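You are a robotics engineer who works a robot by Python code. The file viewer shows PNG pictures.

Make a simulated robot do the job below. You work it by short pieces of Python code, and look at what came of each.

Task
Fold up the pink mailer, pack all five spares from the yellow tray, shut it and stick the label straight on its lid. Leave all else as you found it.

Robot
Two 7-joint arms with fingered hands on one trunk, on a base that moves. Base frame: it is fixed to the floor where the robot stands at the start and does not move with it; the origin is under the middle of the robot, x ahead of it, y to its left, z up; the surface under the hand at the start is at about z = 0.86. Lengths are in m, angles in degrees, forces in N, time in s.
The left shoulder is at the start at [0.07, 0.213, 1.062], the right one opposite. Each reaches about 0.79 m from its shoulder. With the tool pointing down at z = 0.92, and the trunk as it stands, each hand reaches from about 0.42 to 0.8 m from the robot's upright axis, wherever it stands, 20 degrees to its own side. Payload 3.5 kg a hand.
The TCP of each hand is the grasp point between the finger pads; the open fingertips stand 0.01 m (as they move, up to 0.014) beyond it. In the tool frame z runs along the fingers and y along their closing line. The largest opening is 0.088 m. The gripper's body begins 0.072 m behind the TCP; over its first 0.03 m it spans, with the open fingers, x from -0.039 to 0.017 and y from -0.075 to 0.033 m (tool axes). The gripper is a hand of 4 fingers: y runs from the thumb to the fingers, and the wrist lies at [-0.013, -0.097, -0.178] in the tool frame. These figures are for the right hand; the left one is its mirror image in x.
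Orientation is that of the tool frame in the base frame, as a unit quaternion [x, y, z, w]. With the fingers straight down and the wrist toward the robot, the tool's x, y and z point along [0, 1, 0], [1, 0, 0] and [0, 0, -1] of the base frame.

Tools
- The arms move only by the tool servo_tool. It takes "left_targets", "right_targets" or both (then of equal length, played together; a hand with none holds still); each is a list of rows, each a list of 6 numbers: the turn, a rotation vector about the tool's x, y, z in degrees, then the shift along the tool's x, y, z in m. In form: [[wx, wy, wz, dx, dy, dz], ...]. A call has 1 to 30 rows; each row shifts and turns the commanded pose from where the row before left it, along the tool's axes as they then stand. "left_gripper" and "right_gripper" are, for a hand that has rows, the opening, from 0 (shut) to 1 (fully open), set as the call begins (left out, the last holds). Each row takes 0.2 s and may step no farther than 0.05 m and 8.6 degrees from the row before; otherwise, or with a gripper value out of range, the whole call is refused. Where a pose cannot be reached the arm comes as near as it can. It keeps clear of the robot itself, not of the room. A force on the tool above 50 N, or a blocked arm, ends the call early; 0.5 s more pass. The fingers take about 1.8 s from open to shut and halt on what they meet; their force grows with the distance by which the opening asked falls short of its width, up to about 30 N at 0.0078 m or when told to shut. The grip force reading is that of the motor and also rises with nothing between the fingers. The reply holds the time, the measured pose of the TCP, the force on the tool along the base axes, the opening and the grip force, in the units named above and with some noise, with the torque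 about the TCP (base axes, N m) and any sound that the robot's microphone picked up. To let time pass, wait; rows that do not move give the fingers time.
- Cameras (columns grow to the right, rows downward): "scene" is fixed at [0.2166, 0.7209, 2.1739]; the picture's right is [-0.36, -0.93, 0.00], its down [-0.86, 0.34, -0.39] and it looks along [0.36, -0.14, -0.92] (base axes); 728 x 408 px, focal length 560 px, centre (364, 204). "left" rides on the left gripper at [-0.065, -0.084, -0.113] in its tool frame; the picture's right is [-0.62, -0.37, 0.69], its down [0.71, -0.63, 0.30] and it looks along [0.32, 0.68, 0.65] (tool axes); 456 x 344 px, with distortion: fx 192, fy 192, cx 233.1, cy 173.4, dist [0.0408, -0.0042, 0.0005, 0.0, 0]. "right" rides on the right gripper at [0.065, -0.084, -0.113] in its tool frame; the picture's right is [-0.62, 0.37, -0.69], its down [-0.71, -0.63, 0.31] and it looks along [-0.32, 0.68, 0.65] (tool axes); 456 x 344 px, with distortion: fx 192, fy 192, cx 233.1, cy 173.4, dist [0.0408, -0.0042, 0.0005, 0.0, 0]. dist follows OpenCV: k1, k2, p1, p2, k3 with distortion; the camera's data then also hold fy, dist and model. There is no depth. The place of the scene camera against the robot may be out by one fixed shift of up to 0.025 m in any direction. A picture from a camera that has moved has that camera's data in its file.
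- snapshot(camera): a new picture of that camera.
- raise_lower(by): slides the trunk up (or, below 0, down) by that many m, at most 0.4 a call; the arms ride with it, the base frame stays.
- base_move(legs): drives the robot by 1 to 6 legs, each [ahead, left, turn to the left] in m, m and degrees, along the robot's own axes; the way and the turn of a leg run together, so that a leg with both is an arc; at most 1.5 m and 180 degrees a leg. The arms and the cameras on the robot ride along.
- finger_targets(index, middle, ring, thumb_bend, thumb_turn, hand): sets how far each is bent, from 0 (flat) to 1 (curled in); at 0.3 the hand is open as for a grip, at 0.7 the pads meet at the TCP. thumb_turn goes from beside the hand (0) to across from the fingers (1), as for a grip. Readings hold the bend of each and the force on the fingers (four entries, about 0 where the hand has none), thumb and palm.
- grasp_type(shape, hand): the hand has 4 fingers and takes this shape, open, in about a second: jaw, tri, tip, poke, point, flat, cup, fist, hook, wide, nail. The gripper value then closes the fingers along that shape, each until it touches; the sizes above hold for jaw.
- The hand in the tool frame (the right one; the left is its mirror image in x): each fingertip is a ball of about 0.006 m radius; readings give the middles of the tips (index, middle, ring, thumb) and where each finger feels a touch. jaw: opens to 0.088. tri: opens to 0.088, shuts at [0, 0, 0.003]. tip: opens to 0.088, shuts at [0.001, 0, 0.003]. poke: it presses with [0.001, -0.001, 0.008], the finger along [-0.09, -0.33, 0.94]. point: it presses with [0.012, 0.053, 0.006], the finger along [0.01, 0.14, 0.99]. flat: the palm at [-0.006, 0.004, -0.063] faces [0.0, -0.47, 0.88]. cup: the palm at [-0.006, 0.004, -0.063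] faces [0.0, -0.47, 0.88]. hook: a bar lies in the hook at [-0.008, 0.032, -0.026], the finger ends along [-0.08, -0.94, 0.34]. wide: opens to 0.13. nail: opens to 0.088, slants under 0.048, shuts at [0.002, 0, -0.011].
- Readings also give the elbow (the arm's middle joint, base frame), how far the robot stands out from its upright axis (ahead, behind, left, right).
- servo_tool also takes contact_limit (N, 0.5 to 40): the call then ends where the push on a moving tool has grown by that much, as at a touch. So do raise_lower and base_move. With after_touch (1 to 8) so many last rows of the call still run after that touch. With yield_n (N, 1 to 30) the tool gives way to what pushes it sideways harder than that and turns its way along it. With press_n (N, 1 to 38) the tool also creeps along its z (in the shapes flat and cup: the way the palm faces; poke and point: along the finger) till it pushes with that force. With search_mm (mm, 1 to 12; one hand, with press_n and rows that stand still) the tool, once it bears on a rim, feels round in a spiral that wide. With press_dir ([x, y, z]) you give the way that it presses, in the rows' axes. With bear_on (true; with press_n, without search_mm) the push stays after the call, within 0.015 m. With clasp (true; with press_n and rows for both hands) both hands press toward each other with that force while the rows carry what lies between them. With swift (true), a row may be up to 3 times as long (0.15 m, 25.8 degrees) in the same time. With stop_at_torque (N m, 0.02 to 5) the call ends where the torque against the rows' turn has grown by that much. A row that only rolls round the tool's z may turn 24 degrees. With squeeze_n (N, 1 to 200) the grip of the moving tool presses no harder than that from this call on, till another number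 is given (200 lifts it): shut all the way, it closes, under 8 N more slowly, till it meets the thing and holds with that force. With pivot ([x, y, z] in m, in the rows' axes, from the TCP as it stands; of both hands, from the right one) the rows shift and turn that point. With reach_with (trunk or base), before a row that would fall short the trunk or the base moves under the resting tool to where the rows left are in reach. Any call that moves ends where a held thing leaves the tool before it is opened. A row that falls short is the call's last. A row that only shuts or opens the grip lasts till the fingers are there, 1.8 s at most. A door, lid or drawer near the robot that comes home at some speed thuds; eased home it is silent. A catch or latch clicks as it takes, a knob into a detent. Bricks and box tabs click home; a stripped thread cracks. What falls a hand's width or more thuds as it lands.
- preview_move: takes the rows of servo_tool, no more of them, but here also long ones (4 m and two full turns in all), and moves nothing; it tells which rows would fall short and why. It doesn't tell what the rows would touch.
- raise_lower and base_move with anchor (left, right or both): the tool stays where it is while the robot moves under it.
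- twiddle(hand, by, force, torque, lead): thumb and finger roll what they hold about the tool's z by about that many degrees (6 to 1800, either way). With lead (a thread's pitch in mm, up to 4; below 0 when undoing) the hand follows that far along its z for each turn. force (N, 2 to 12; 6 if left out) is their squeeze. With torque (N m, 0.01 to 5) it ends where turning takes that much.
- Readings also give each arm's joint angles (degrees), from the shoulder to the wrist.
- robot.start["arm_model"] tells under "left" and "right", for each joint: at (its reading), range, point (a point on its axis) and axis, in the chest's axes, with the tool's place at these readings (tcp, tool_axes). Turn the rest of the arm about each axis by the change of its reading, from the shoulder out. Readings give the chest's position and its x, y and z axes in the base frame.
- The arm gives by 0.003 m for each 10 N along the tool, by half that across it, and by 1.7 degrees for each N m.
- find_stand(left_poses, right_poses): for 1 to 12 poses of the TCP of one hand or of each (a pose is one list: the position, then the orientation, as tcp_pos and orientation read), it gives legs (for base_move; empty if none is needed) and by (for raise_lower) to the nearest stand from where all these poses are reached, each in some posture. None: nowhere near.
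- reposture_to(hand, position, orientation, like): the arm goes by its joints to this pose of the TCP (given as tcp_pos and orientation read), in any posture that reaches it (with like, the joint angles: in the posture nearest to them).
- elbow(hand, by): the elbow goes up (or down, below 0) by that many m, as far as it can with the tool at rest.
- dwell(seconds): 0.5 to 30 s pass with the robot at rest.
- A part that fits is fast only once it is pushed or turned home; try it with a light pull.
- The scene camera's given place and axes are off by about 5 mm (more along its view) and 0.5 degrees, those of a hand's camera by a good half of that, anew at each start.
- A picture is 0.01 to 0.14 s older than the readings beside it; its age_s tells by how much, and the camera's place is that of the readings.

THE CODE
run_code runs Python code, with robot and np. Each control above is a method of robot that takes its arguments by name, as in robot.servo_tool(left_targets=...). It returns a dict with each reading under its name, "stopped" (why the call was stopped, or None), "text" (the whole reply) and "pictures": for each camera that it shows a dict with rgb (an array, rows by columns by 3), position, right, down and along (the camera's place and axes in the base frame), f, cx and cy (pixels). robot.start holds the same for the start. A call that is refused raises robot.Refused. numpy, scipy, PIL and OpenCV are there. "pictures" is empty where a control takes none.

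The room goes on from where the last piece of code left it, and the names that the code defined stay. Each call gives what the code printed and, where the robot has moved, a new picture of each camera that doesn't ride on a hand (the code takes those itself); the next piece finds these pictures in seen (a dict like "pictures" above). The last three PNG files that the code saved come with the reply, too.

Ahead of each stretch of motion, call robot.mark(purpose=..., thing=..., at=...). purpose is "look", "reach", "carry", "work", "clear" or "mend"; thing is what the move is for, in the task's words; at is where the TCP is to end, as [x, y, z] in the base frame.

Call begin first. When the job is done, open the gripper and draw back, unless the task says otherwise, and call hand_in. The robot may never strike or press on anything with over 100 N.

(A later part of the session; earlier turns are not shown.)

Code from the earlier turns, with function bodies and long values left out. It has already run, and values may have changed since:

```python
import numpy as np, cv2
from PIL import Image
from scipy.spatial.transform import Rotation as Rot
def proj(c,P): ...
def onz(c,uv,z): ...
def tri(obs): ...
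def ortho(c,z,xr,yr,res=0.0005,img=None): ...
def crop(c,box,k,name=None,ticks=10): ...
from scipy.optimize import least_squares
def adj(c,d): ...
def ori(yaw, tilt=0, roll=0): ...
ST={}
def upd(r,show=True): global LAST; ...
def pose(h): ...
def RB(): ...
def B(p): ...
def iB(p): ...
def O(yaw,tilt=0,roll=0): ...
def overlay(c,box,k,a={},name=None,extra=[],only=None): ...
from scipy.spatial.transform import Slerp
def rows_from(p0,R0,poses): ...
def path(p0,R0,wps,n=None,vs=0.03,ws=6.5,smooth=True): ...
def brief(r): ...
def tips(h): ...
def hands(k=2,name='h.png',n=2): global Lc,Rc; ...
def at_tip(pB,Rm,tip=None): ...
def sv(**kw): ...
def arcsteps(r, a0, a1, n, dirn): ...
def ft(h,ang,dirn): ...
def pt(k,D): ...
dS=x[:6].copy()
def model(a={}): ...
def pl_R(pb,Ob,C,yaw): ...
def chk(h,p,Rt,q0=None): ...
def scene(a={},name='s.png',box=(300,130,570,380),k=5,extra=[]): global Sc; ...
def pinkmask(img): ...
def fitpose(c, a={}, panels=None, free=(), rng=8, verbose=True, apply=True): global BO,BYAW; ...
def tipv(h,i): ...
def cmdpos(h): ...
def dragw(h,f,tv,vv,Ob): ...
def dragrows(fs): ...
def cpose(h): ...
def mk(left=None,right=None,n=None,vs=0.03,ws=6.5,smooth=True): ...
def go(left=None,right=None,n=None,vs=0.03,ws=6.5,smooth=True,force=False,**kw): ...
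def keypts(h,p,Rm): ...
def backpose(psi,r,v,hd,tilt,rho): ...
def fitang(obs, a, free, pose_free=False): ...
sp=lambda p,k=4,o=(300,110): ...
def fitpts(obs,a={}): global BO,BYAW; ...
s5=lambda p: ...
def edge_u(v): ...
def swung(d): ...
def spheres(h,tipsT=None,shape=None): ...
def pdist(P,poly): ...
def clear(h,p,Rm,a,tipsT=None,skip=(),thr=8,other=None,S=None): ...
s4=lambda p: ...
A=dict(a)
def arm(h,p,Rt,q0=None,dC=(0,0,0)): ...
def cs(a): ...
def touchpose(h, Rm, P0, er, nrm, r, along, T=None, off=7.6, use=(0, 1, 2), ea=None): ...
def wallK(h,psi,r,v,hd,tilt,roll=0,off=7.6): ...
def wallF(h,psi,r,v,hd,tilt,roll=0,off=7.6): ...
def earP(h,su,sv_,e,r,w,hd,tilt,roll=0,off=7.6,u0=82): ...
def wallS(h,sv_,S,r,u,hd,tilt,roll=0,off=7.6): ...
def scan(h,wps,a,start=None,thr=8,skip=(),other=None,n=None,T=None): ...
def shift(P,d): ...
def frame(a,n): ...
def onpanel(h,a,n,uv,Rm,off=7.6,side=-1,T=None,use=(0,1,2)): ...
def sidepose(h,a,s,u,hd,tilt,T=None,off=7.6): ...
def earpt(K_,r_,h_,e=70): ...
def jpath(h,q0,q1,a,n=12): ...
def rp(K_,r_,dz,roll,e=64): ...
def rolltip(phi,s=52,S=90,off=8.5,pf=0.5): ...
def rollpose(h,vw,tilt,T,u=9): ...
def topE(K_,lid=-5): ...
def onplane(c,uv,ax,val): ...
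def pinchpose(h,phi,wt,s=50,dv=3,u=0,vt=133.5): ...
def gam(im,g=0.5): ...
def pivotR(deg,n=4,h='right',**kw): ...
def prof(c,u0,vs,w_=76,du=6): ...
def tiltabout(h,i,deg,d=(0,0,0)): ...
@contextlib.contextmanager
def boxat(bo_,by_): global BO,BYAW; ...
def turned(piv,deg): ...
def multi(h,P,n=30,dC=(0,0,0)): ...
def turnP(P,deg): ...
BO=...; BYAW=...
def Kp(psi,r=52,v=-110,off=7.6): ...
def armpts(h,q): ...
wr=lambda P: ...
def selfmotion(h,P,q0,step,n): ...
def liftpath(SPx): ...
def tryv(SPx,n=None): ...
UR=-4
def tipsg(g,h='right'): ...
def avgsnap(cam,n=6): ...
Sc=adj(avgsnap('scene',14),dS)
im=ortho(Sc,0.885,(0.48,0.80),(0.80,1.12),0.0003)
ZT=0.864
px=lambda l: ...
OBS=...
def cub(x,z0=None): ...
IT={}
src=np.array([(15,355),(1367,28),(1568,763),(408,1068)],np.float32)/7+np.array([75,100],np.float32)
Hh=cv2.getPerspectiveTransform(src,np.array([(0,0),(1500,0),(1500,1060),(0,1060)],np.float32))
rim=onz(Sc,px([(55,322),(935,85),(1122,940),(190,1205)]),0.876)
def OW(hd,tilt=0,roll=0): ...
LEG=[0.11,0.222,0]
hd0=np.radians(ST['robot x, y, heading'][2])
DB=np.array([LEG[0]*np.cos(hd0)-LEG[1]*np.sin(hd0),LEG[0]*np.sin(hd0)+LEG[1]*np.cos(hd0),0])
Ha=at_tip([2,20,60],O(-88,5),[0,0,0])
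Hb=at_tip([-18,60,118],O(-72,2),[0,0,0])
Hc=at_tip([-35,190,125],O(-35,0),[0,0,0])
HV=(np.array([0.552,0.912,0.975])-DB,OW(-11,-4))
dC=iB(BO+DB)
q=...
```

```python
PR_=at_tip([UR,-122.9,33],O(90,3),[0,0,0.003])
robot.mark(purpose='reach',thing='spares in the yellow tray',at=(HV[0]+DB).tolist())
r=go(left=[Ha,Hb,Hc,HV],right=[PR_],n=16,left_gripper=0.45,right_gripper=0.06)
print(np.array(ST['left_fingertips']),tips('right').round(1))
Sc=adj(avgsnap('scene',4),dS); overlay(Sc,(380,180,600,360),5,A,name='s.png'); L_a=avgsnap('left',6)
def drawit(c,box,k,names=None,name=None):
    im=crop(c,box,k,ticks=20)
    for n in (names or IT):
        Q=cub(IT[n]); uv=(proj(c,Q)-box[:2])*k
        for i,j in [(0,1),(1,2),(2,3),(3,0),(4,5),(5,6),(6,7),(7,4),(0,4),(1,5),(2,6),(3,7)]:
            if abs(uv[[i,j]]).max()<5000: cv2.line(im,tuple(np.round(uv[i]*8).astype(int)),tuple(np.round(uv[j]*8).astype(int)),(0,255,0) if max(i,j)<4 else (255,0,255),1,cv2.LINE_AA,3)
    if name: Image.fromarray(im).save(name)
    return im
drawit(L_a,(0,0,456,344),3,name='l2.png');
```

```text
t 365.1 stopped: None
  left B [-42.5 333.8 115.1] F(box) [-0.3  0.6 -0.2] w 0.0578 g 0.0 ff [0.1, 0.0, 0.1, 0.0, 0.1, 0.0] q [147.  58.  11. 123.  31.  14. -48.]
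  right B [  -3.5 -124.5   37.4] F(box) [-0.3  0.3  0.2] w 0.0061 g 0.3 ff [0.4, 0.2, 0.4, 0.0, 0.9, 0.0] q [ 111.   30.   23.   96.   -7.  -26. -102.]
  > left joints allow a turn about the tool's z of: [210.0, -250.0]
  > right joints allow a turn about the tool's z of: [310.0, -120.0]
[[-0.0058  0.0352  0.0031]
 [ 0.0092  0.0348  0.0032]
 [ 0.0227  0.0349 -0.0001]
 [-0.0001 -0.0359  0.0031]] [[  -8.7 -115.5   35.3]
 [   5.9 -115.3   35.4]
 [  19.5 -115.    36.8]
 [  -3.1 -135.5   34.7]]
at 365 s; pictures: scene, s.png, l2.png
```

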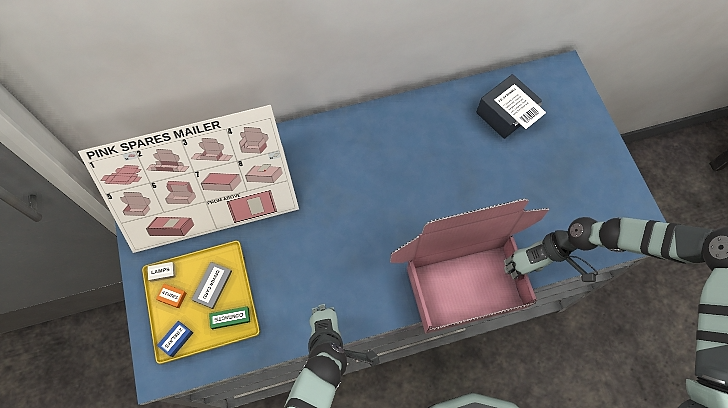

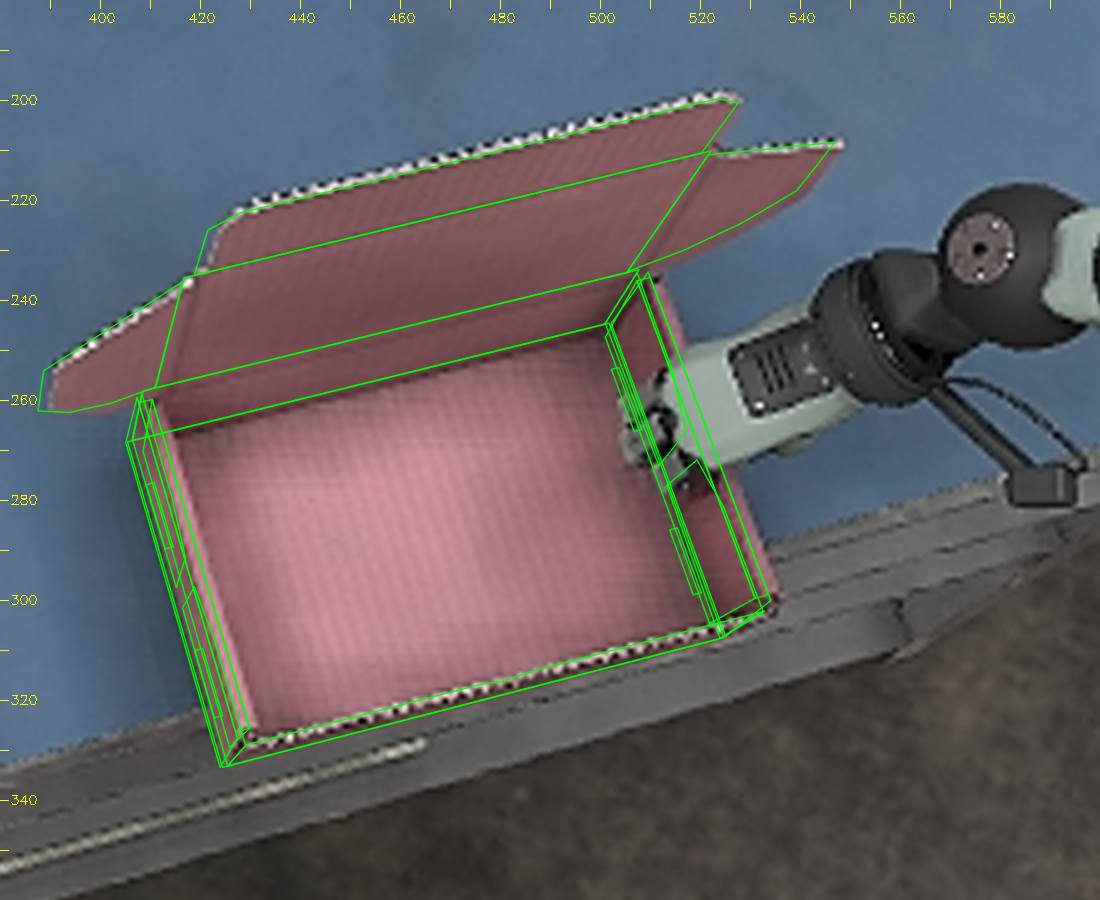

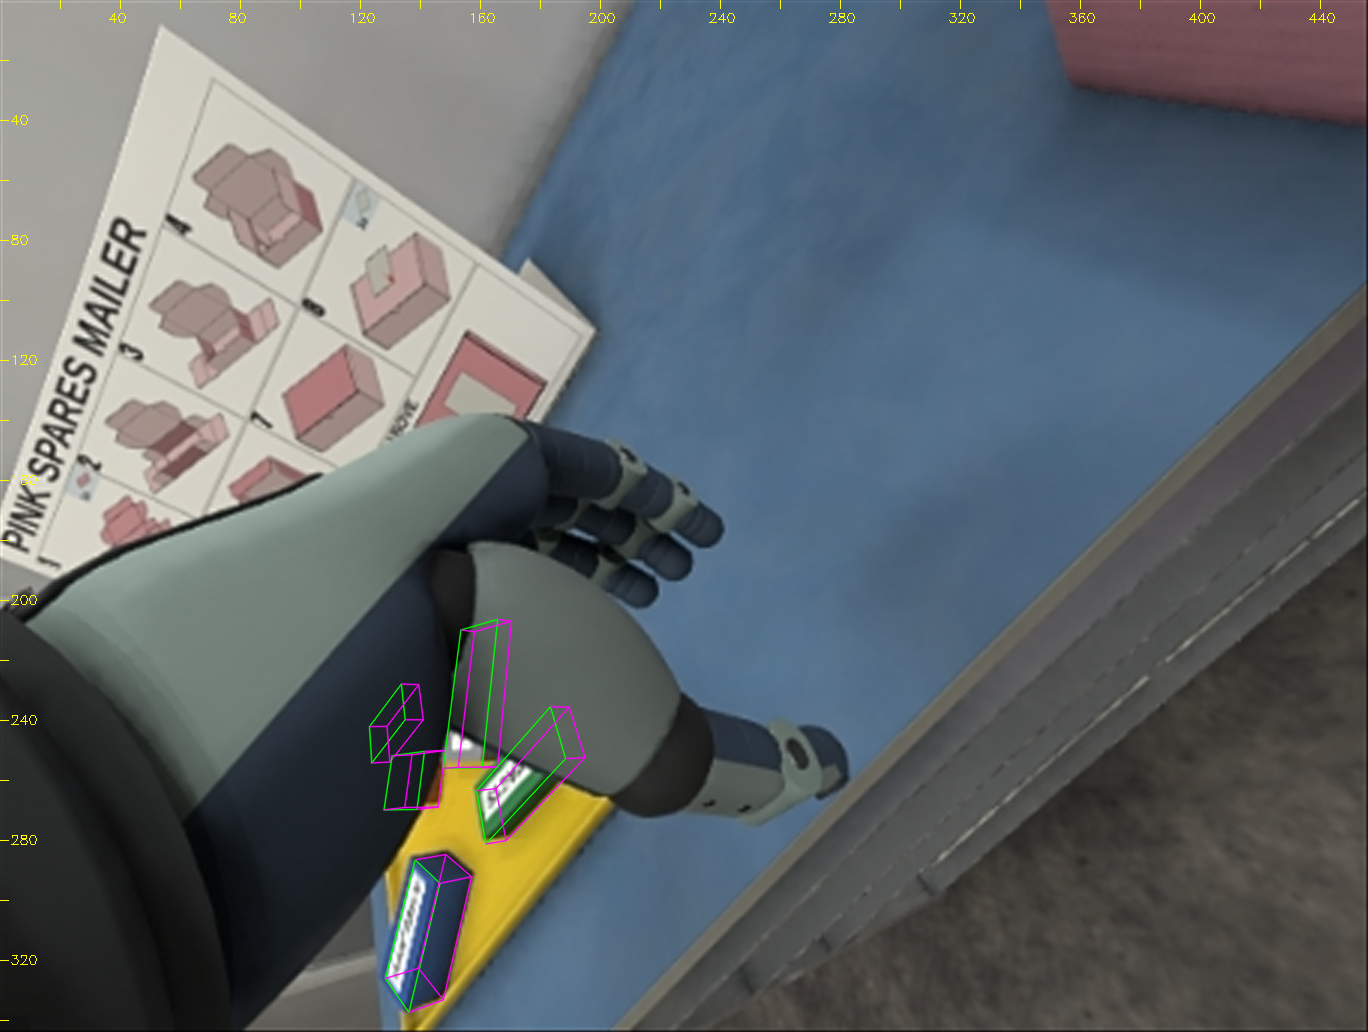

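```python
robot.mark(purpose='carry',thing='pink mailer',at=(pose('right')[0]+DB).tolist())
r=sv(right_targets=[[0]*6],right_gripper=0.01); print(tips('right').round(1))
if 4<ST['right_grip_force']:
    pR0=pose('right')[0]; rb0=np.array(ST['robot x, y, heading'])
    r=upd(robot.base_move(legs=[LEG]),False); 
    BO=BO+np.r_[(pose('right')[0]-pR0)[:2],0]; BYAW+=ST['robot x, y, heading'][2]-rb0[2]; brief(r); print(ST['robot x, y, heading'],BO,BYAW,pose('left')[0])
scene(A,box=(260,140,520,340),k=5); hands()
```

```text
t 366.0 stopped: None
  left B [-42.5 334.  115.1] F(box) [ 0.1 -0.3  0.4] w 0.0578 g 0.0 ff [0.0, 0.0, 0.0, 0.0, 0.1, 0.0] q [147.  58.  11. 123.  31.  14. -48.]
  right B [  -3.7 -124.5   37.5] F(box) [-0.7  0.   0.5] w 0.0046 g 29.7 ff [15.7, 8.5, 4.1, 0.1, 28.4, 0.0] q [ 111.   30.   23.   96.   -7.  -27. -102.]
  > right joints allow a turn about the tool's z of: [310.0, -120.0]
[[  -8.5 -115.4   35.4]
 [   4.6 -115.4   35. ]
 [  19.1 -116.5   38. ]
 [  -4.9 -132.3   34.8]]
t 368.5 stopped: None
  left B [-43.7 334.3 114.7] F(box) [-0.2  1.1  0.2] w 0.0578 g 0.1 ff [0.0, 0.0, 0.0, 0.1, 0.0, 0.0] q [147.  59.  11. 123.  31.  14. -48.]
  right B [  -3.5 -124.5   36.3] F(box) [ 0.3  0.3 -0.4] w 0.0043 g 30.5 ff [18.0, 7.9, 2.0, 0.0, 27.6, 0.0] q [ 111.   30.   23.   96.   -7.  -26. -102.]
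[0.0765, 0.626, -5.4] [0.5487 0.5737 0.863 ] -7.6048857692362075 [0.5496 0.9108 0.9777]
at 368 s; pictures: scene, s.png, h.png
```

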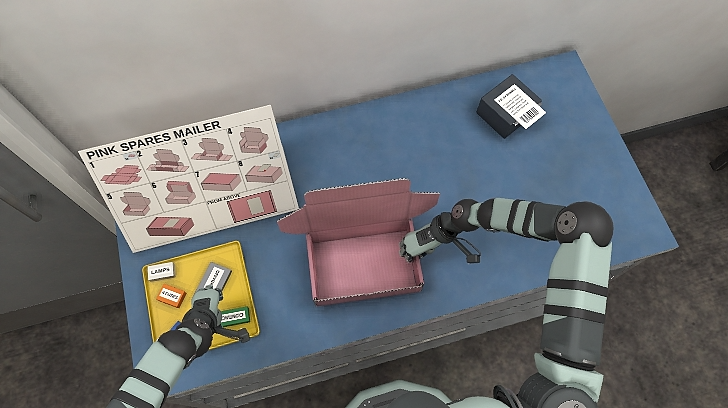

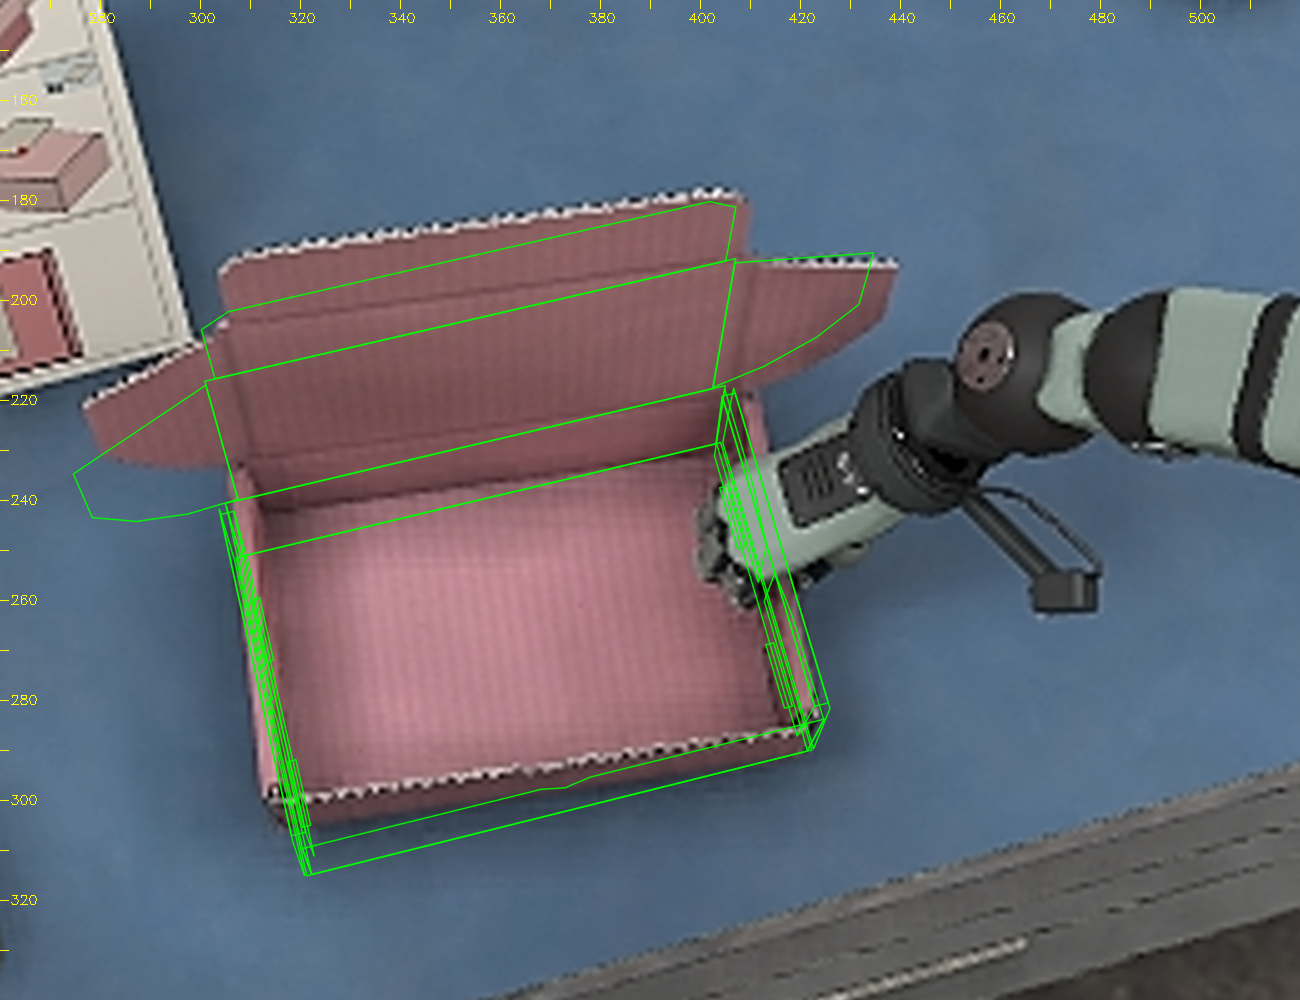

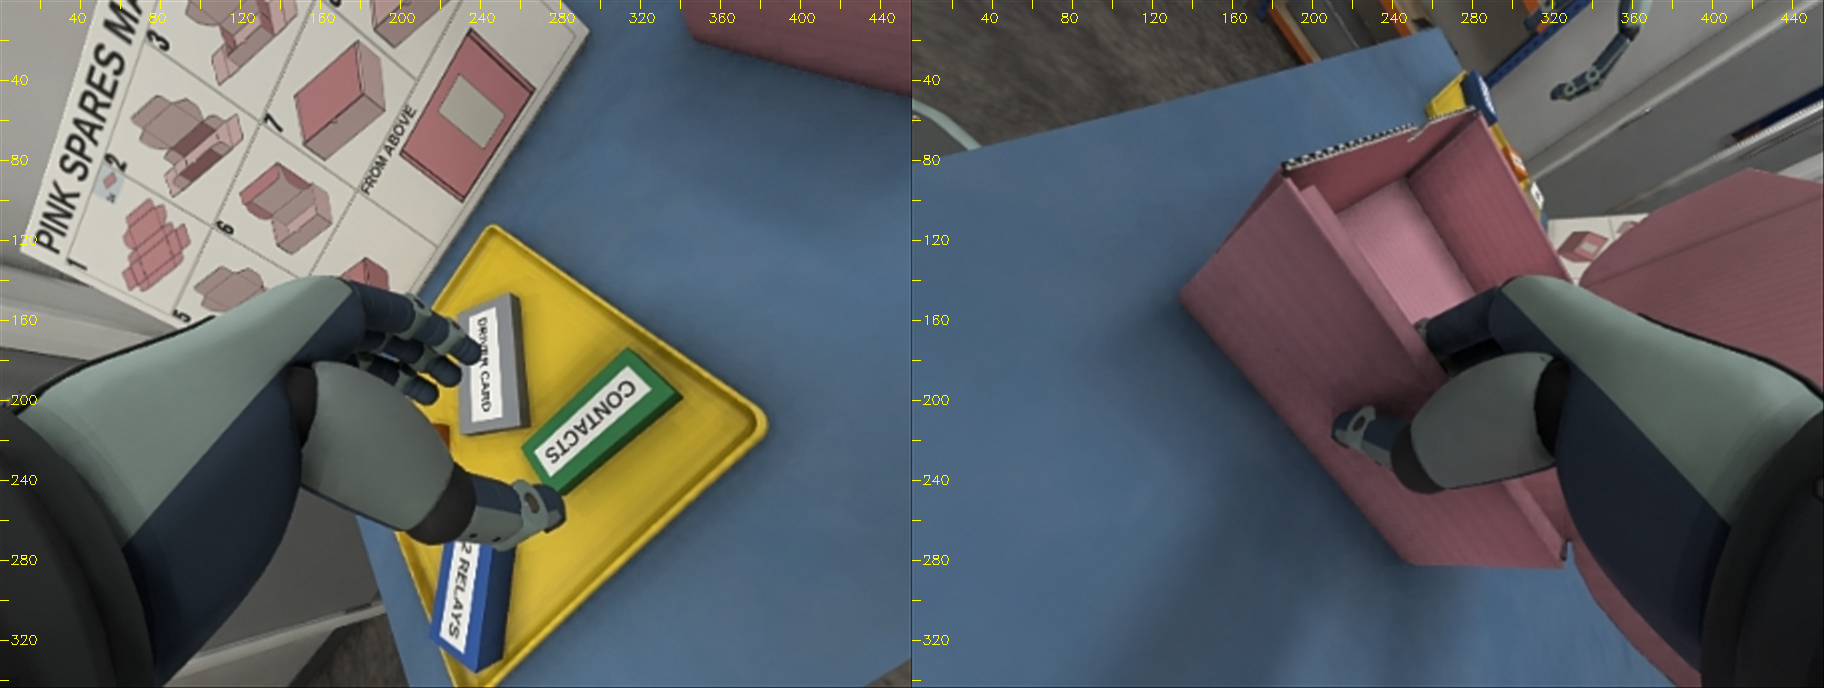

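```python
BYAW-=6; BO=BO+np.array([0.013,-0.003,0])
Sc=adj(avgsnap('scene',6),dS)
A=fitpose(Sc,A,panels=('F','SL','pL','lid','T','dL','dR'),free=('lid','dL'))
overlay(Sc,(265,170,450,320),7,A,name='s.png')
L_b=avgsnap('left',6); im=drawit(L_b,(190,100,400,344),5,name='l2.png'); print({k:round(v,1) for k,v in A.items()})
Rc=avgsnap('right',3); overlay(Rc,(110,30,400,300),4,A,name='r.png');
```

```text
fit [-2.1  2.8 -0.4  0.7 17.1] n 164 med 0.26
BO [0.5595 0.5735 0.863 ] yaw -14.05
{'K': 88.3, 'lid': np.float64(0.7), 'eKR': 90, 'eKL': 90, 'dL': np.float64(17.1), 'dR': 0, 'F': 87.5, 'eFL': 90, 'SL': 90, 'pL': 90, 'IL': 90, 'T': 1, 'eFR': 90, 'SR': 90, 'pR': 90, 'IR': 90}
at 368 s; pictures: s.png, l2.png, r.png
```

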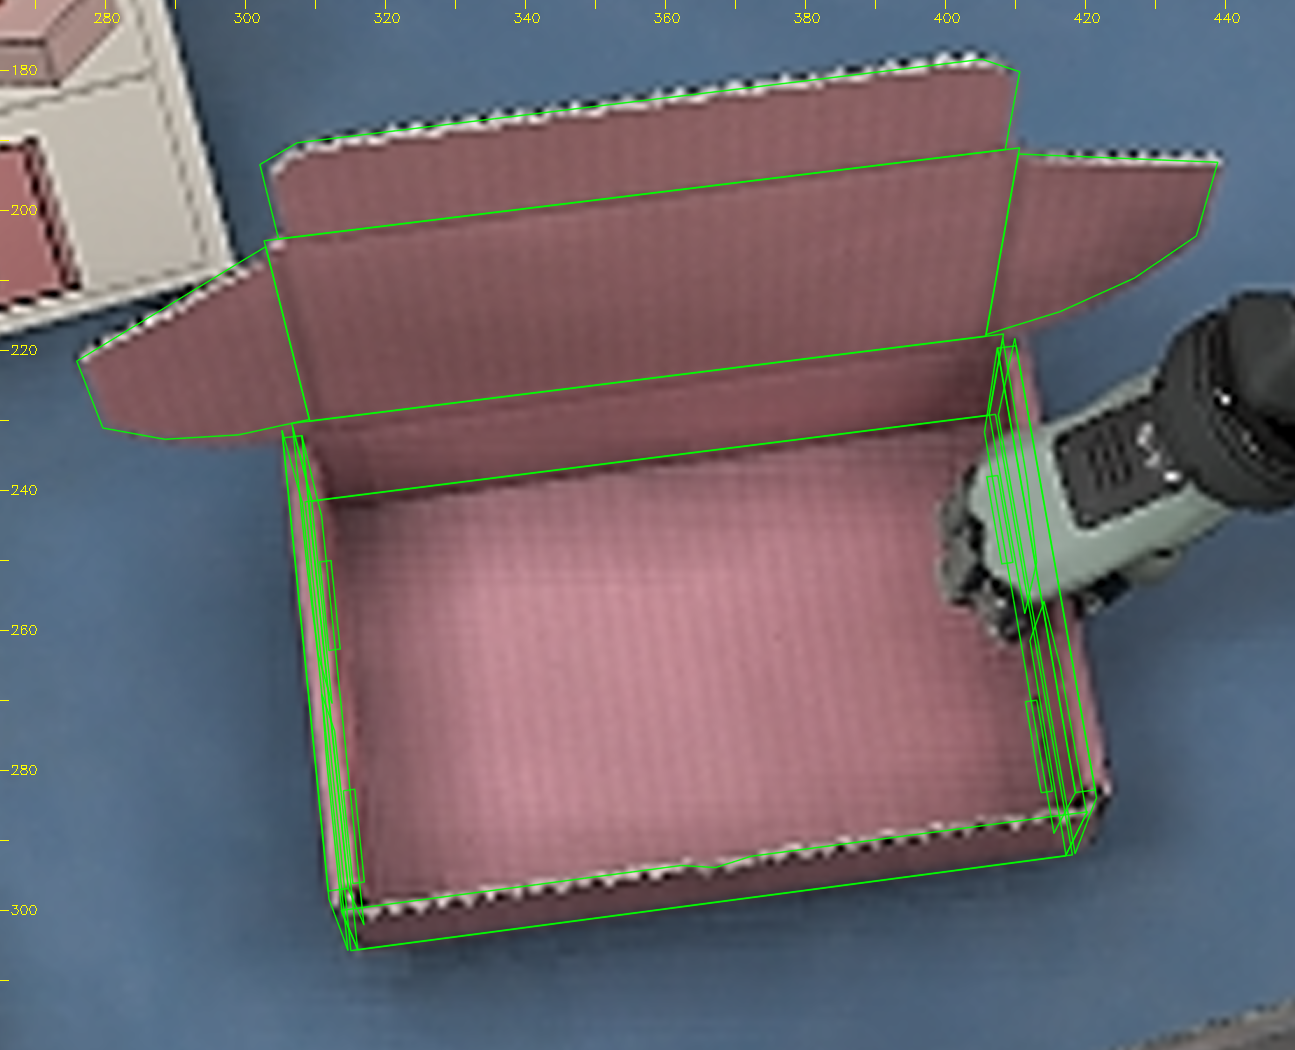

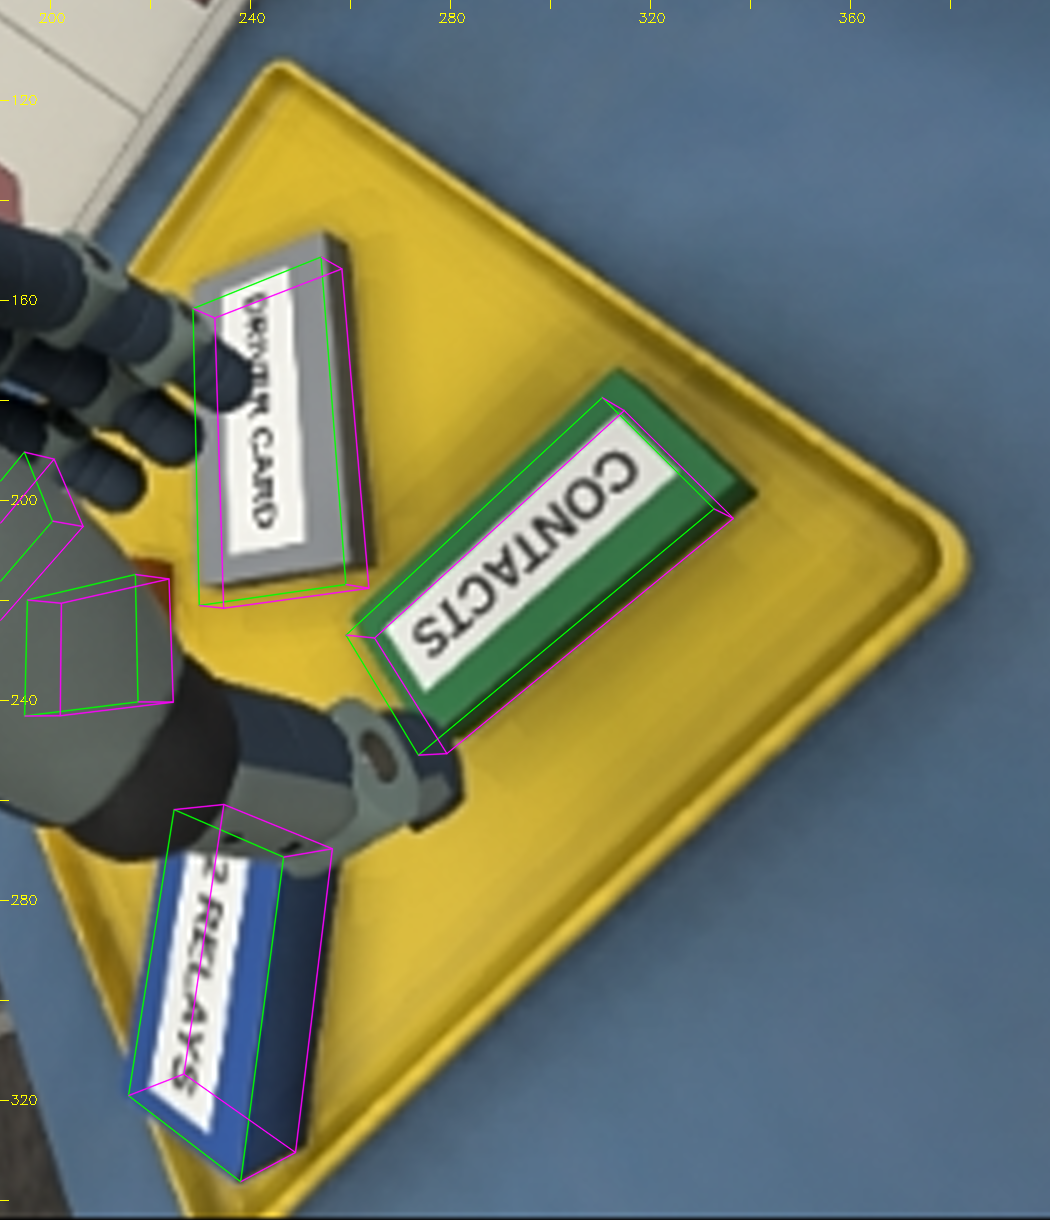

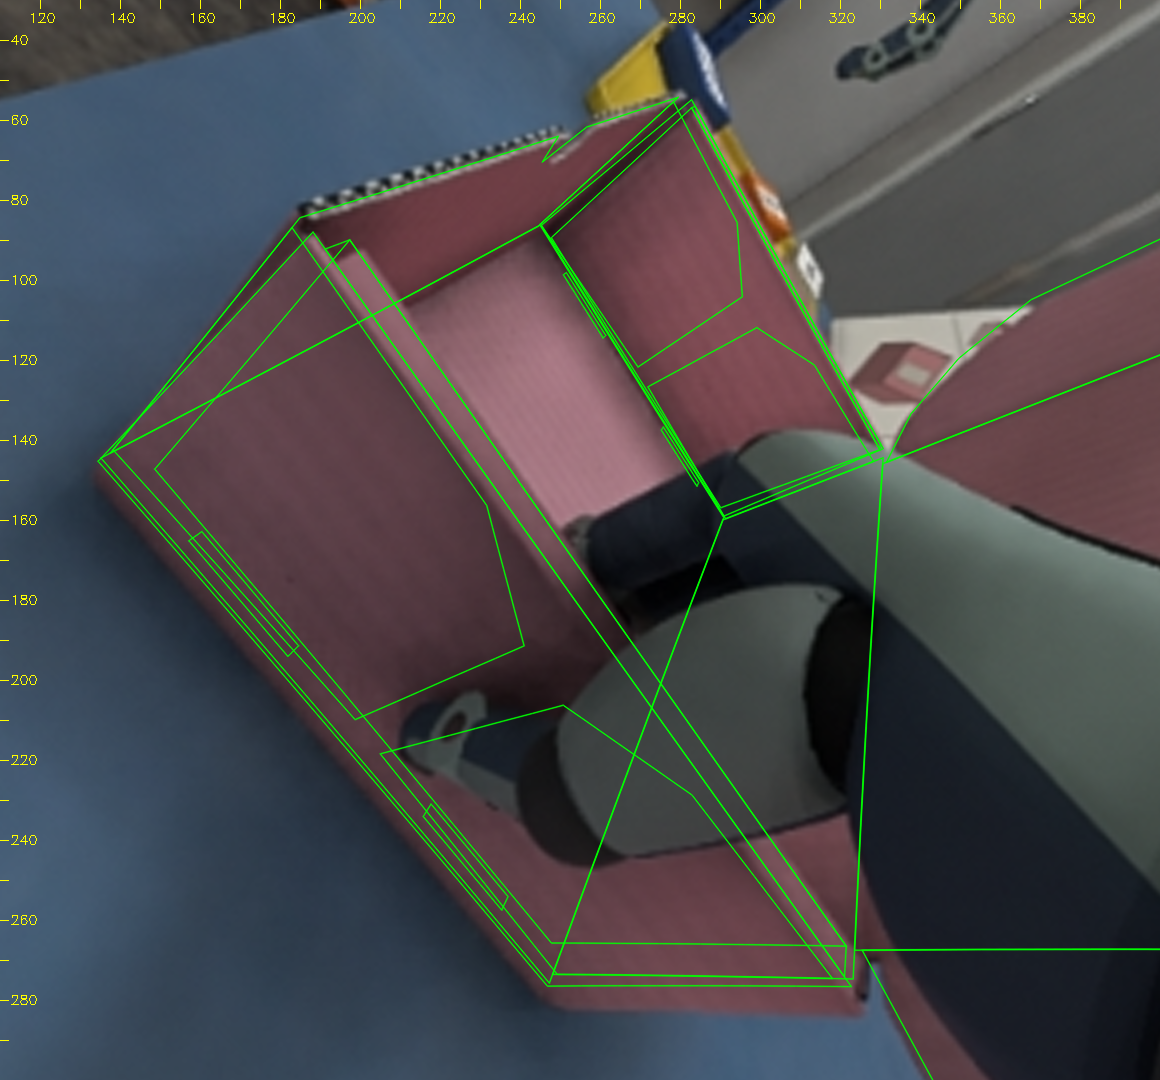

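```python
pb=lambda l:np.array(l,float)/5+[190,100]
HO={'CONTACTS':([(618,368),(735,487),(353,620)],[(757,492)]),'DRIVER':([(323,232),(350,565),(200,587),(193,283)],[(347,243),(378,563)]),'RELAYS':([(131,1085),(243,1178)],[(305,1143)])}
St=adj(avgsnap('scene',1),dS)
obs=[]
for n,(top,bot) in OBS.items():
    U=proj(St,cub(IT[n]))
    for p in px(top): obs.append(('S',n,int(np.argmin(np.linalg.norm(U[:4]-p,axis=1))),p))
    for p in px(list(bot.values())): obs.append(('S',n,4+int(np.argmin(np.linalg.norm(U[4:]-p,axis=1))),p))
for n,(top,bot) in HO.items():
    U=proj(L_b,cub(IT[n]+[0,-0.007,0,0,0,0]))
    for p in pb(top): obs.append(('H',n,int(np.argmin(np.linalg.norm(U[:4]-p,axis=1))),p))
    for p in pb(bot): obs.append(('H',n,4+int(np.argmin(np.linalg.norm(U[4:]-p,axis=1))),p))
NM=list(IT); x0=np.r_[np.concatenate([IT[n] for n in NM]),0,0,ZT]
def res(x):
    out=[]
    for c,n,i,p in obs:
        P=cub(x[6*NM.index(n):6*NM.index(n)+6],x[-1])[i]
        out.append((proj(St,P-np.r_[x[-3:-1],0])[0]-p)*2 if c=='S' else proj(L_b,P)[0]-p)
    return np.r_[np.concatenate(out),(x[-1]-0.8635)/0.001]
o=least_squares(res,x0,x_scale=np.r_[np.tile([1e-3,1e-3,1,1,1,1],5),1e-3,1e-3,1e-3]); x=o.x
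for j,n in enumerate(NM): IT[n]=x[6*j:6*j+6]; print(n,IT[n].round(4))
print('shift',x[-3:].round(4),np.abs(o.fun).max().round(2)); ZT=x[-1]; dT=np.r_[x[-3:-1],0]
drawit(L_b,(190,100,400,344),5,name='l2.png')
# tray rim height from both views
for uh,us in (((282,60),(927,95)),((968,565),(1110,930))):
    p,e=tri([(L_b,pb([uh])[0]),(adj(St,np.r_[dT,0,0,0]),px([us])[0])]); print(p.round(4),e)
```

```text
LAMPS [ 0.7269  1.0276 78.6434 60.3102 34.8421 14.5581]
FUSES [ 0.6593  1.0196 49.0597 55.2967 38.6892 15.5696]
DRIVER [  0.6486   0.9223 -42.9197 100.0755  53.4533  14.717 ]
RELAYS [  0.5557   1.0347 -57.8427  69.7109  38.6586  24.332 ]
CONTACTS [ 0.5577  0.9051 78.7472 90.3003 34.5928 15.2203]
shift [ 0.0002 -0.0061  0.8653] 1.81
[0.731  0.8295 0.8768] [array([-0.5,  0.4]), array([0.5, 0. ])]
[0.496  0.8535 0.8725] [array([-0.5, -0.9]), array([-0.1,  0.4])]
at 368 s; pictures: l2.png
```

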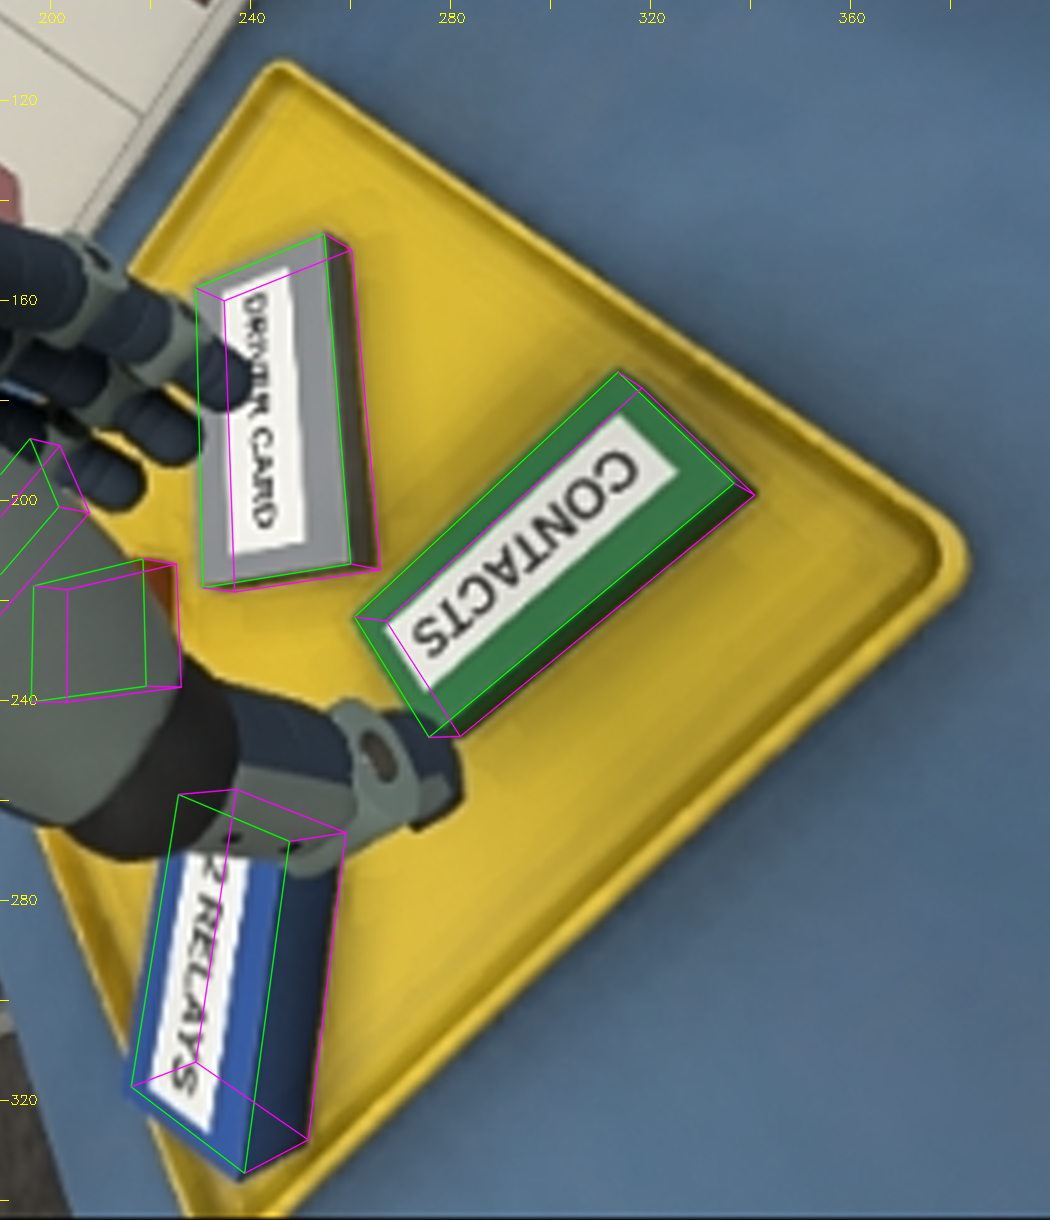

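```python
BO=BO+RB()@np.array([0,-0.001,0]); ZT=0.8648
for n in ('LAMPS','FUSES'): IT[n][5]=18
TRAY=np.array([[0.756,1.069],[0.733,0.828],[0.492,0.851],[0.516,1.090]])
def cdist(P,x,z0):
    c,s=cs(x[2]); d=P-np.r_[x[:2],z0+x[5]/2000]; q=np.abs(np.c_[d[:,0]*c+d[:,1]*s,-d[:,0]*s+d[:,1]*c,d[:,2]])*1000-np.array(x[3:6])/2
    return np.linalg.norm(np.maximum(q,0),axis=1)+np.minimum(q.max(1),0)
def rims():
    out={}
    for i in range(4):
        a,b=TRAY[i],TRAY[(i+1)%4]; d=b-a; n_=np.array([d[1],-d[0]])/np.linalg.norm(d); m=(a+b)/2
        if n_@(TRAY.mean(0)-m)<0: n_=-n_
        m=m+n_*0.0035; out['rim%d'%i]=(np.r_[m,np.degrees(np.arctan2(d[1],d[0])),np.linalg.norm(d)*1e3,7,15],0.8605)
    return out
def objclear(h,P,objs,T,thr=6):
    C,rad,nm=spheres(h,T); Q=P[0]+C@P[1].T; out={}
    for n,(x,z0) in objs.items():
        d=cdist(Q,x,z0)-rad
        for j in np.where(d<thr)[0]: k=n+':'+nm[j]; out[k]=min(out.get(k,99),round(float(d[j]),1))
    return out
gof=lambda wmm:(wmm+0.5)/130
PLAN={'CONTACTS':dict(hd=-11.3,tilt=-5,zc=0.8735,dx=-4,op=50,uv=(-28,-56)),
      'DRIVER':dict(hd=47.1,tilt=-5,zc=0.8733,dx=-4,op=68,uv=(-25,52)),
      'RELAYS':dict(hd=32.2,tilt=8,zc=0.8795,dx=-4,op=53,uv=(40,-68)),
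      'FUSES':dict(hd=-40.9,tilt=8,zc=0.875,dx=-5,op=52,uv=(41,6)),
      'LAMPS':dict(hd=-11.4,tilt=8,zc=0.8765,dx=-5,op=47,uv=(40,75))}
def grasp(n):
    p=PLAN[n]; Rm=OW(p['hd'],p['tilt']); c=np.r_[IT[n][:2],p['zc']]+Rm[:,0]*p['dx']/1000
    return (c-Rm@np.array([0,0,0.003]),Rm)
def place(n,dz=0.0):
    p=PLAN[n]; Rm=O(0,p['tilt']); c=B([p['uv'][0],p['uv'][1]+p['dx'],0]); c[2]=p['zc']-ZT+0.863+dz
    return (c-Rm@np.array([0,0,0.003]),Rm)
left=list(PLAN); inbox={}
for n in PLAN:
    T=tipsg(gof(PLAN[n]['op']),'left'); objs={k:(IT[k],ZT) for k in left}; objs.update(rims())
    print(n,'pick',objclear('left',grasp(n),objs,T)); left.remove(n)
    T=tipsg(gof(IT[n][4]+7),'left')
    print('   place',objclear('left',place(n),inbox,T),clear('left',*place(n),A,tipsT=T,thr=8,skip=('base',)),arm('left',*place(n),q0=[100,10,50,100,50,30,0])[0].round(),arm('left',*shift(place(n),(0,0,100)),q0=[100,10,50,100,50,30,0])[0].round())
    inbox[n]=(np.r_[B(list(PLAN[n]['uv'])+[0])[:2],BYAW+90,IT[n][3:]],0.863)
```

```text
CONTACTS pick {'DRIVER:f2': 4.6}
   place {} {'bench:f0': 3, 'bench:f1': 2, 'bench:f2': 6} [94. -7. 60. 92. 60. 29. -0.] [114.  -7.  62. 101.  60.  14.   9.]
DRIVER pick {}
   place {} {'bench:f0': 2, 'bench:f1': 1, 'bench:f2': 5} [100.  11.  51. 105.  47.  31.  -9.] [117.  12.  54. 113.  52.  19.  -1.]
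RELAYS pick {}
   place {} {'K:f0': 1, 'K:f1': -6, 'K:f2': -2, 'lid:f1': 6, 'bench:th': 7} [ 87.  -6.  65.  81.  55.  43. -15.] [107.  -8.  64.  91.  61.  28.   0.]
FUSES pick {'LAMPS:f2': 3.5}
   place {'DRIVER:th': 2.1} {'K:f0': 0, 'K:f1': -7, 'K:f2': -3, 'bench:th': 3} [ 93.   4.  56.  92.  45.  42. -15.] [110.   4.  58. 101.  54.  31.  -3.]
LAMPS pick {'rim0:f0': 0.8, 'rim0:f1': 2.1, 'rim0:f2': 4.5}
   place {'DRIVER:th': 2.8} {'K:f0': 2, 'K:f1': -5, 'K:f2': 0, 'bench:th': 5} [ 98.  14.  48.  99.  34.  41. -21.] [113.  16.  53. 108.  46.  32. -12.]
at 368 s; pictures: none, as the robot has not moved
```

```python
p,Rm=pose('left'); Cc,rad,nm=spheres('left'); im=crop(L_b,(130,110,310,290),6,ticks=20)
for c_,r_,n_ in zip(Cc,rad,nm):
    if n_ in('f0','f1','th','thenar'):
        Pw=p+Rm@c_; uv=(proj(L_b,Pw)[0]-[130,110])*6; d=(Pw-np.array(L_b['position']))@np.array(L_b['along'])
        cv2.circle(im,tuple(np.round(uv).astype(int)),int(r_/1000*192/d*6),{'f0':(0,255,0),'f1':(0,255,255)}.get(n_,(255,0,255)),1)
Image.fromarray(im).save('l2.png')
for w_ in (42,46,62,88):
    Cc,rad,nm=spheres('left',tipsg(gof(w_),'left')); m=np.array([n_ in('f0','f1','f2') for n_ in nm]); t=np.array([n_ in('th','thenar') for n_ in nm])&(Cc[:,2]>-0.07)
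    print(w_,(Cc[m,1]*1e3+rad[m]).max().round(1),(Cc[t,1]*1e3-rad[t]).min().round(1))
```

```text
42 53.1 -50.2
46 54.1 -50.5
62 56.7 -51.7
88 63.8 -57.5
at 368 s; pictures: l2.png
```

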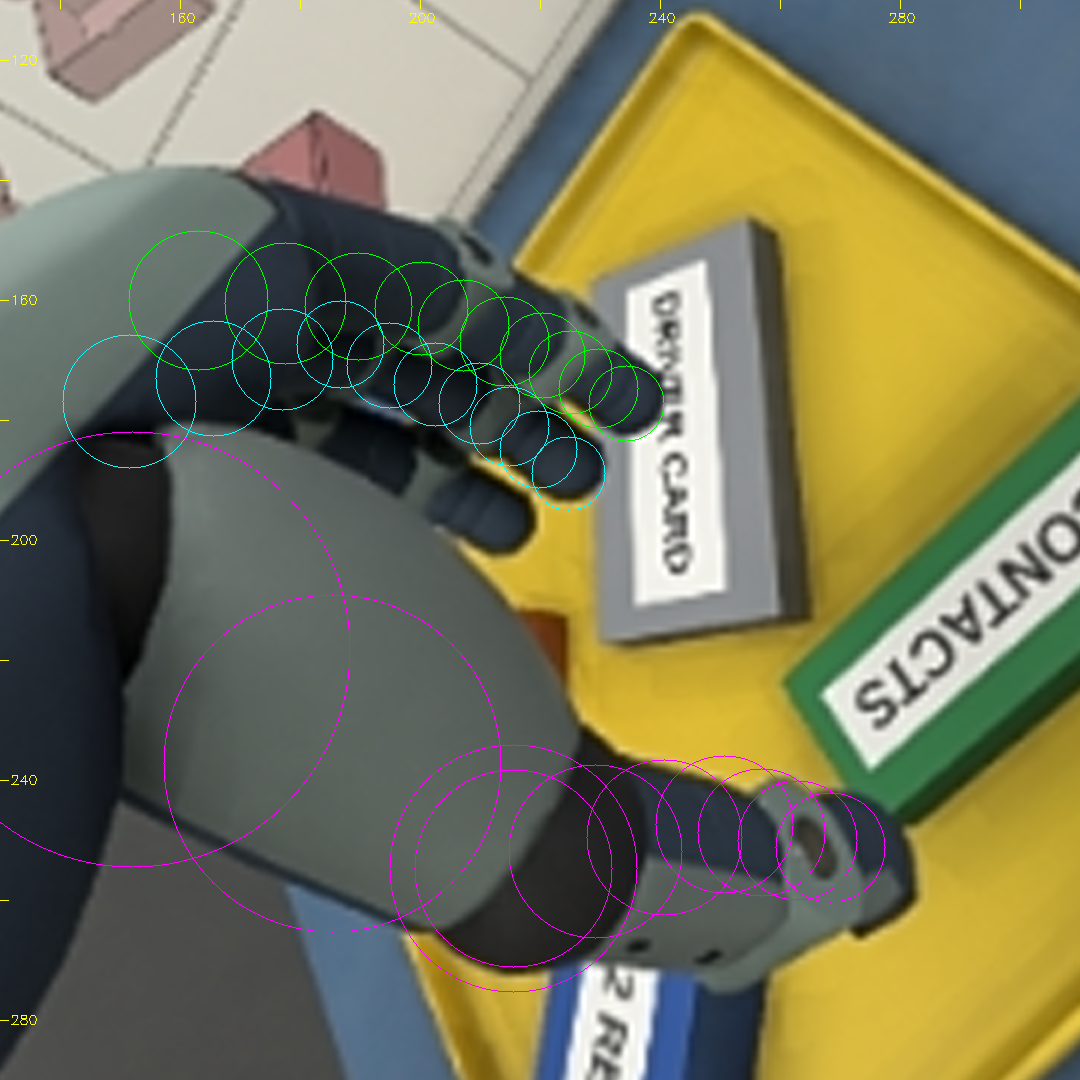

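```python
PLAN={'CONTACTS':dict(hd=-11.3,tilt=0,zc=0.8738,dx=-5,op=49,uv=(0,-61),z0=0.863),
      'DRIVER':dict(hd=47.1,tilt=0,zc=0.8736,dx=-4,op=68,uv=(-4,60),z0=0.863),
      'RELAYS':dict(hd=32.2,tilt=0,zc=0.879,dx=-4,op=53,uv=(-33,-7),z0=0.863),
      'FUSES':dict(hd=-40.9,tilt=0,zc=0.875,dx=-7,op=52,uv=(36,-7),z0=0.863),
      'LAMPS':dict(hd=-11.4,tilt=4,zc=0.8765,dx=-5,op=47,uv=(-4,60),z0=0.863+0.0147)}
def place(n,dz=0.0):
    p=PLAN[n]; Rm=O(-90,p['tilt']); c=B([p['uv'][0]+p['dx'],p['uv'][1],0]); c[2]=p['zc']-ZT+p['z0']+dz
    return (c-Rm@np.array([0,0,0.003]),Rm)
def atz(P,z): return (np.r_[P[0][:2],z],P[1])
def mix(Pa,Pb,tp,tr,z=None,du=0):
    p=Pa[0]*(1-tp)+Pb[0]*tp+RB()[:,0]*du/1000; Rm=Slerp([0,1],Rot.from_matrix([Pa[1],Pb[1]]))(tr).as_matrix()
    if z is not None: p[2]=z
    return (p,Rm)
def carry(G,Pp,du=0):
    return [atz(G,0.915),mix(G,Pp,0.15,0.17,0.955,du*0.4),mix(G,Pp,0.5,0.6,0.982,du),mix(G,Pp,0.85,0.95,0.980,du*0.4),atz(Pp,0.952),atz(Pp,Pp[0][2]+0.018),Pp]
left=list(PLAN); inbox={}; q=None
for n in PLAN:
    T=tipsg(gof(PLAN[n]['op']),'left'); objs={k:(IT[k],ZT) for k in left}; objs.update(rims())
    print(n,'pick',objclear('left',grasp(n),objs,T)); left.remove(n)
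    T=tipsg(gof(IT[n][4]+6),'left')
    print('   place',objclear('left',place(n),inbox,T),clear('left',*place(n),A,tipsT=T,thr=10,skip=('base',)),arm('left',*place(n),q0=[100,10,50,100,0,-30,-90])[0].round())
    scan('left',carry(grasp(n),place(n))[:-2],A,start=grasp(n),T=T,thr=10,skip=('base',))
    inbox[n]=(np.r_[B(list(PLAN[n]['uv'])+[0])[:2],BYAW,IT[n][3:]],PLAN[n]['z0'])
```

```text
CONTACTS pick {}
   place {} {'eKR:f1': 8, 'IR:f1': 5, 'IR:f2': 10, 'bench:f0': 6, 'bench:f1': 5, 'bench:f2': 9, 'bench:th': 6} [ 96.   2.  44.  75.   7. -27. -97.]
DRIVER pick {}
   place {} {'IL:thenar': 7, 'IL:th': 9, 'bench:f0': 6, 'bench:f1': 5, 'bench:f2': 8, 'bench:th': 6} [ 101.   15.   33.   81.   -1.  -32. -103.]
RELAYS pick {'rim3:f2': 5.4}
   place {'CONTACTS:f0': 0.4, 'CONTACTS:f1': -2.4, 'CONTACTS:f2': 1.5, 'DRIVER:th': 4.7} {} [101.  11.  39.  89.   4. -22. -99.]
FUSES pick {'LAMPS:f2': 0.7}
   place {'CONTACTS:f0': -1.0, 'CONTACTS:f1': -3.8, 'CONTACTS:f2': 2.5, 'DRIVER:th': 4.5} {'lid:wrist': 1, 'dL:wrist': 8, 'bench:f0': 7, 'bench:f1': 6, 'bench:f2': 10, 'bench:th': 7} [ 96.   5.  39.  67.   3. -36. -98.]
   l 23 {'T:wrist': 9}
   l 24 {'lid:wrist': 9, 'T:wrist': 5}
   l 25 {'lid:wrist': 5, 'T:wrist': 2}
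LAMPS pick {'rim0:f0': -0.6, 'rim0:f1': 1.2, 'rim0:f2': 3.2}
   place {'DRIVER:th': 4.2} {'pL:thenar': 5, 'pL:th': 7, 'IL:thenar': 5, 'IL:th': 7} [ 102.   18.   33.   82.   -4.  -34. -103.]
   l 16 {'dL:f2': 8}
at 368 s; pictures: none, as the robot has not moved
```

```python
PLAN['RELAYS'].update(uv=(-6,-3)); PLAN['CONTACTS'].update(uv=(2,-62)); PLAN['DRIVER'].update(uv=(0,60))
PLAN['FUSES'].update(uv=(0,58),z0=0.863+0.0147,dx=-9,op=50); PLAN['LAMPS'].update(uv=(2,-62),z0=0.863+0.0152)
def rowsto(h,wps,n=None,vs=0.03,ws=6.5,smooth=True,start=None):
    S=cpose(h) if start is None else start; return rows_from(*S,path(*S,wps,n,vs,ws,smooth))
G=grasp('CONTACTS'); Rp=cpose('right')
Rw=[shift(Rp,(0,0,62)),at_tip([5,-190,125],O(93,8),[0,0,0]),at_tip([15,-290,130],O(90,15),[0,0,0])]
scan('right',Rw,A,T=tipsg(0.3),thr=4)
rr=[[0]*6]+rowsto('right',Rw,n=9); rl=rowsto('left',[atz(G,0.92),G],n=7)+[[0]*6]*3
print(robot.preview_move(left_targets=rl,right_targets=rr)['text'])
robot.mark(purpose='reach',thing='CONTACTS spare',at=G[0].tolist())
r=sv(left_targets=rl,right_targets=rr,left_gripper=gof(PLAN['CONTACTS']['op']),right_gripper=0.3)
p,Rm=pose('left'); print(G[0],(p+np.array(ST['left_fingertips'])@Rm.T).round(4))
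L_c=avgsnap('left',4); drawit(L_c,(100,60,400,344),4,name='l2.png');
```

```text
every row is in reach
left fingertips at the last pose, as now bent (base frame): [[0.59, 0.888, 0.874], [0.593, 0.903, 0.873], [0.595, 0.915, 0.877], [0.521, 0.907, 0.874]]
right fingertips at the last pose, as now bent (base frame): [[0.501, 0.297, 0.992], [0.513, 0.294, 0.992], [0.527, 0.289, 0.995], [0.5, 0.282, 0.989]]
t 371.6 stopped: None
  left B [-83.1 316.9  13.6] F(box) [ 0.2 -0.  -0.5] w 0.0508 g 0.1 ff [0.0, 0.0, 0.0, 0.1, 0.0, 0.0] q [120.  58.  15. 116.   8.  27. -59.]
  right B [  15.9 -290.   131.1] F(box) [-0.6  0.6 -0.1] w 0.0391 g 0.1 ff [0.0, 0.0, 0.1, 0.0, 0.1, 0.0] q [ 130.   55.    8.   91.  -12.  -54. -107.]
  > left joints allow a turn about the tool's z of: [210.0, -260.0]
  > right joints allow a turn about the tool's z of: [330.0, -120.0]
[0.5567 0.9002 0.8768] [[0.5852 0.8892 0.872 ]
 [0.5878 0.9037 0.8721]
 [0.5901 0.9165 0.8761]
 [0.5253 0.9059 0.873 ]]
at 372 s; pictures: scene, l2.png
```

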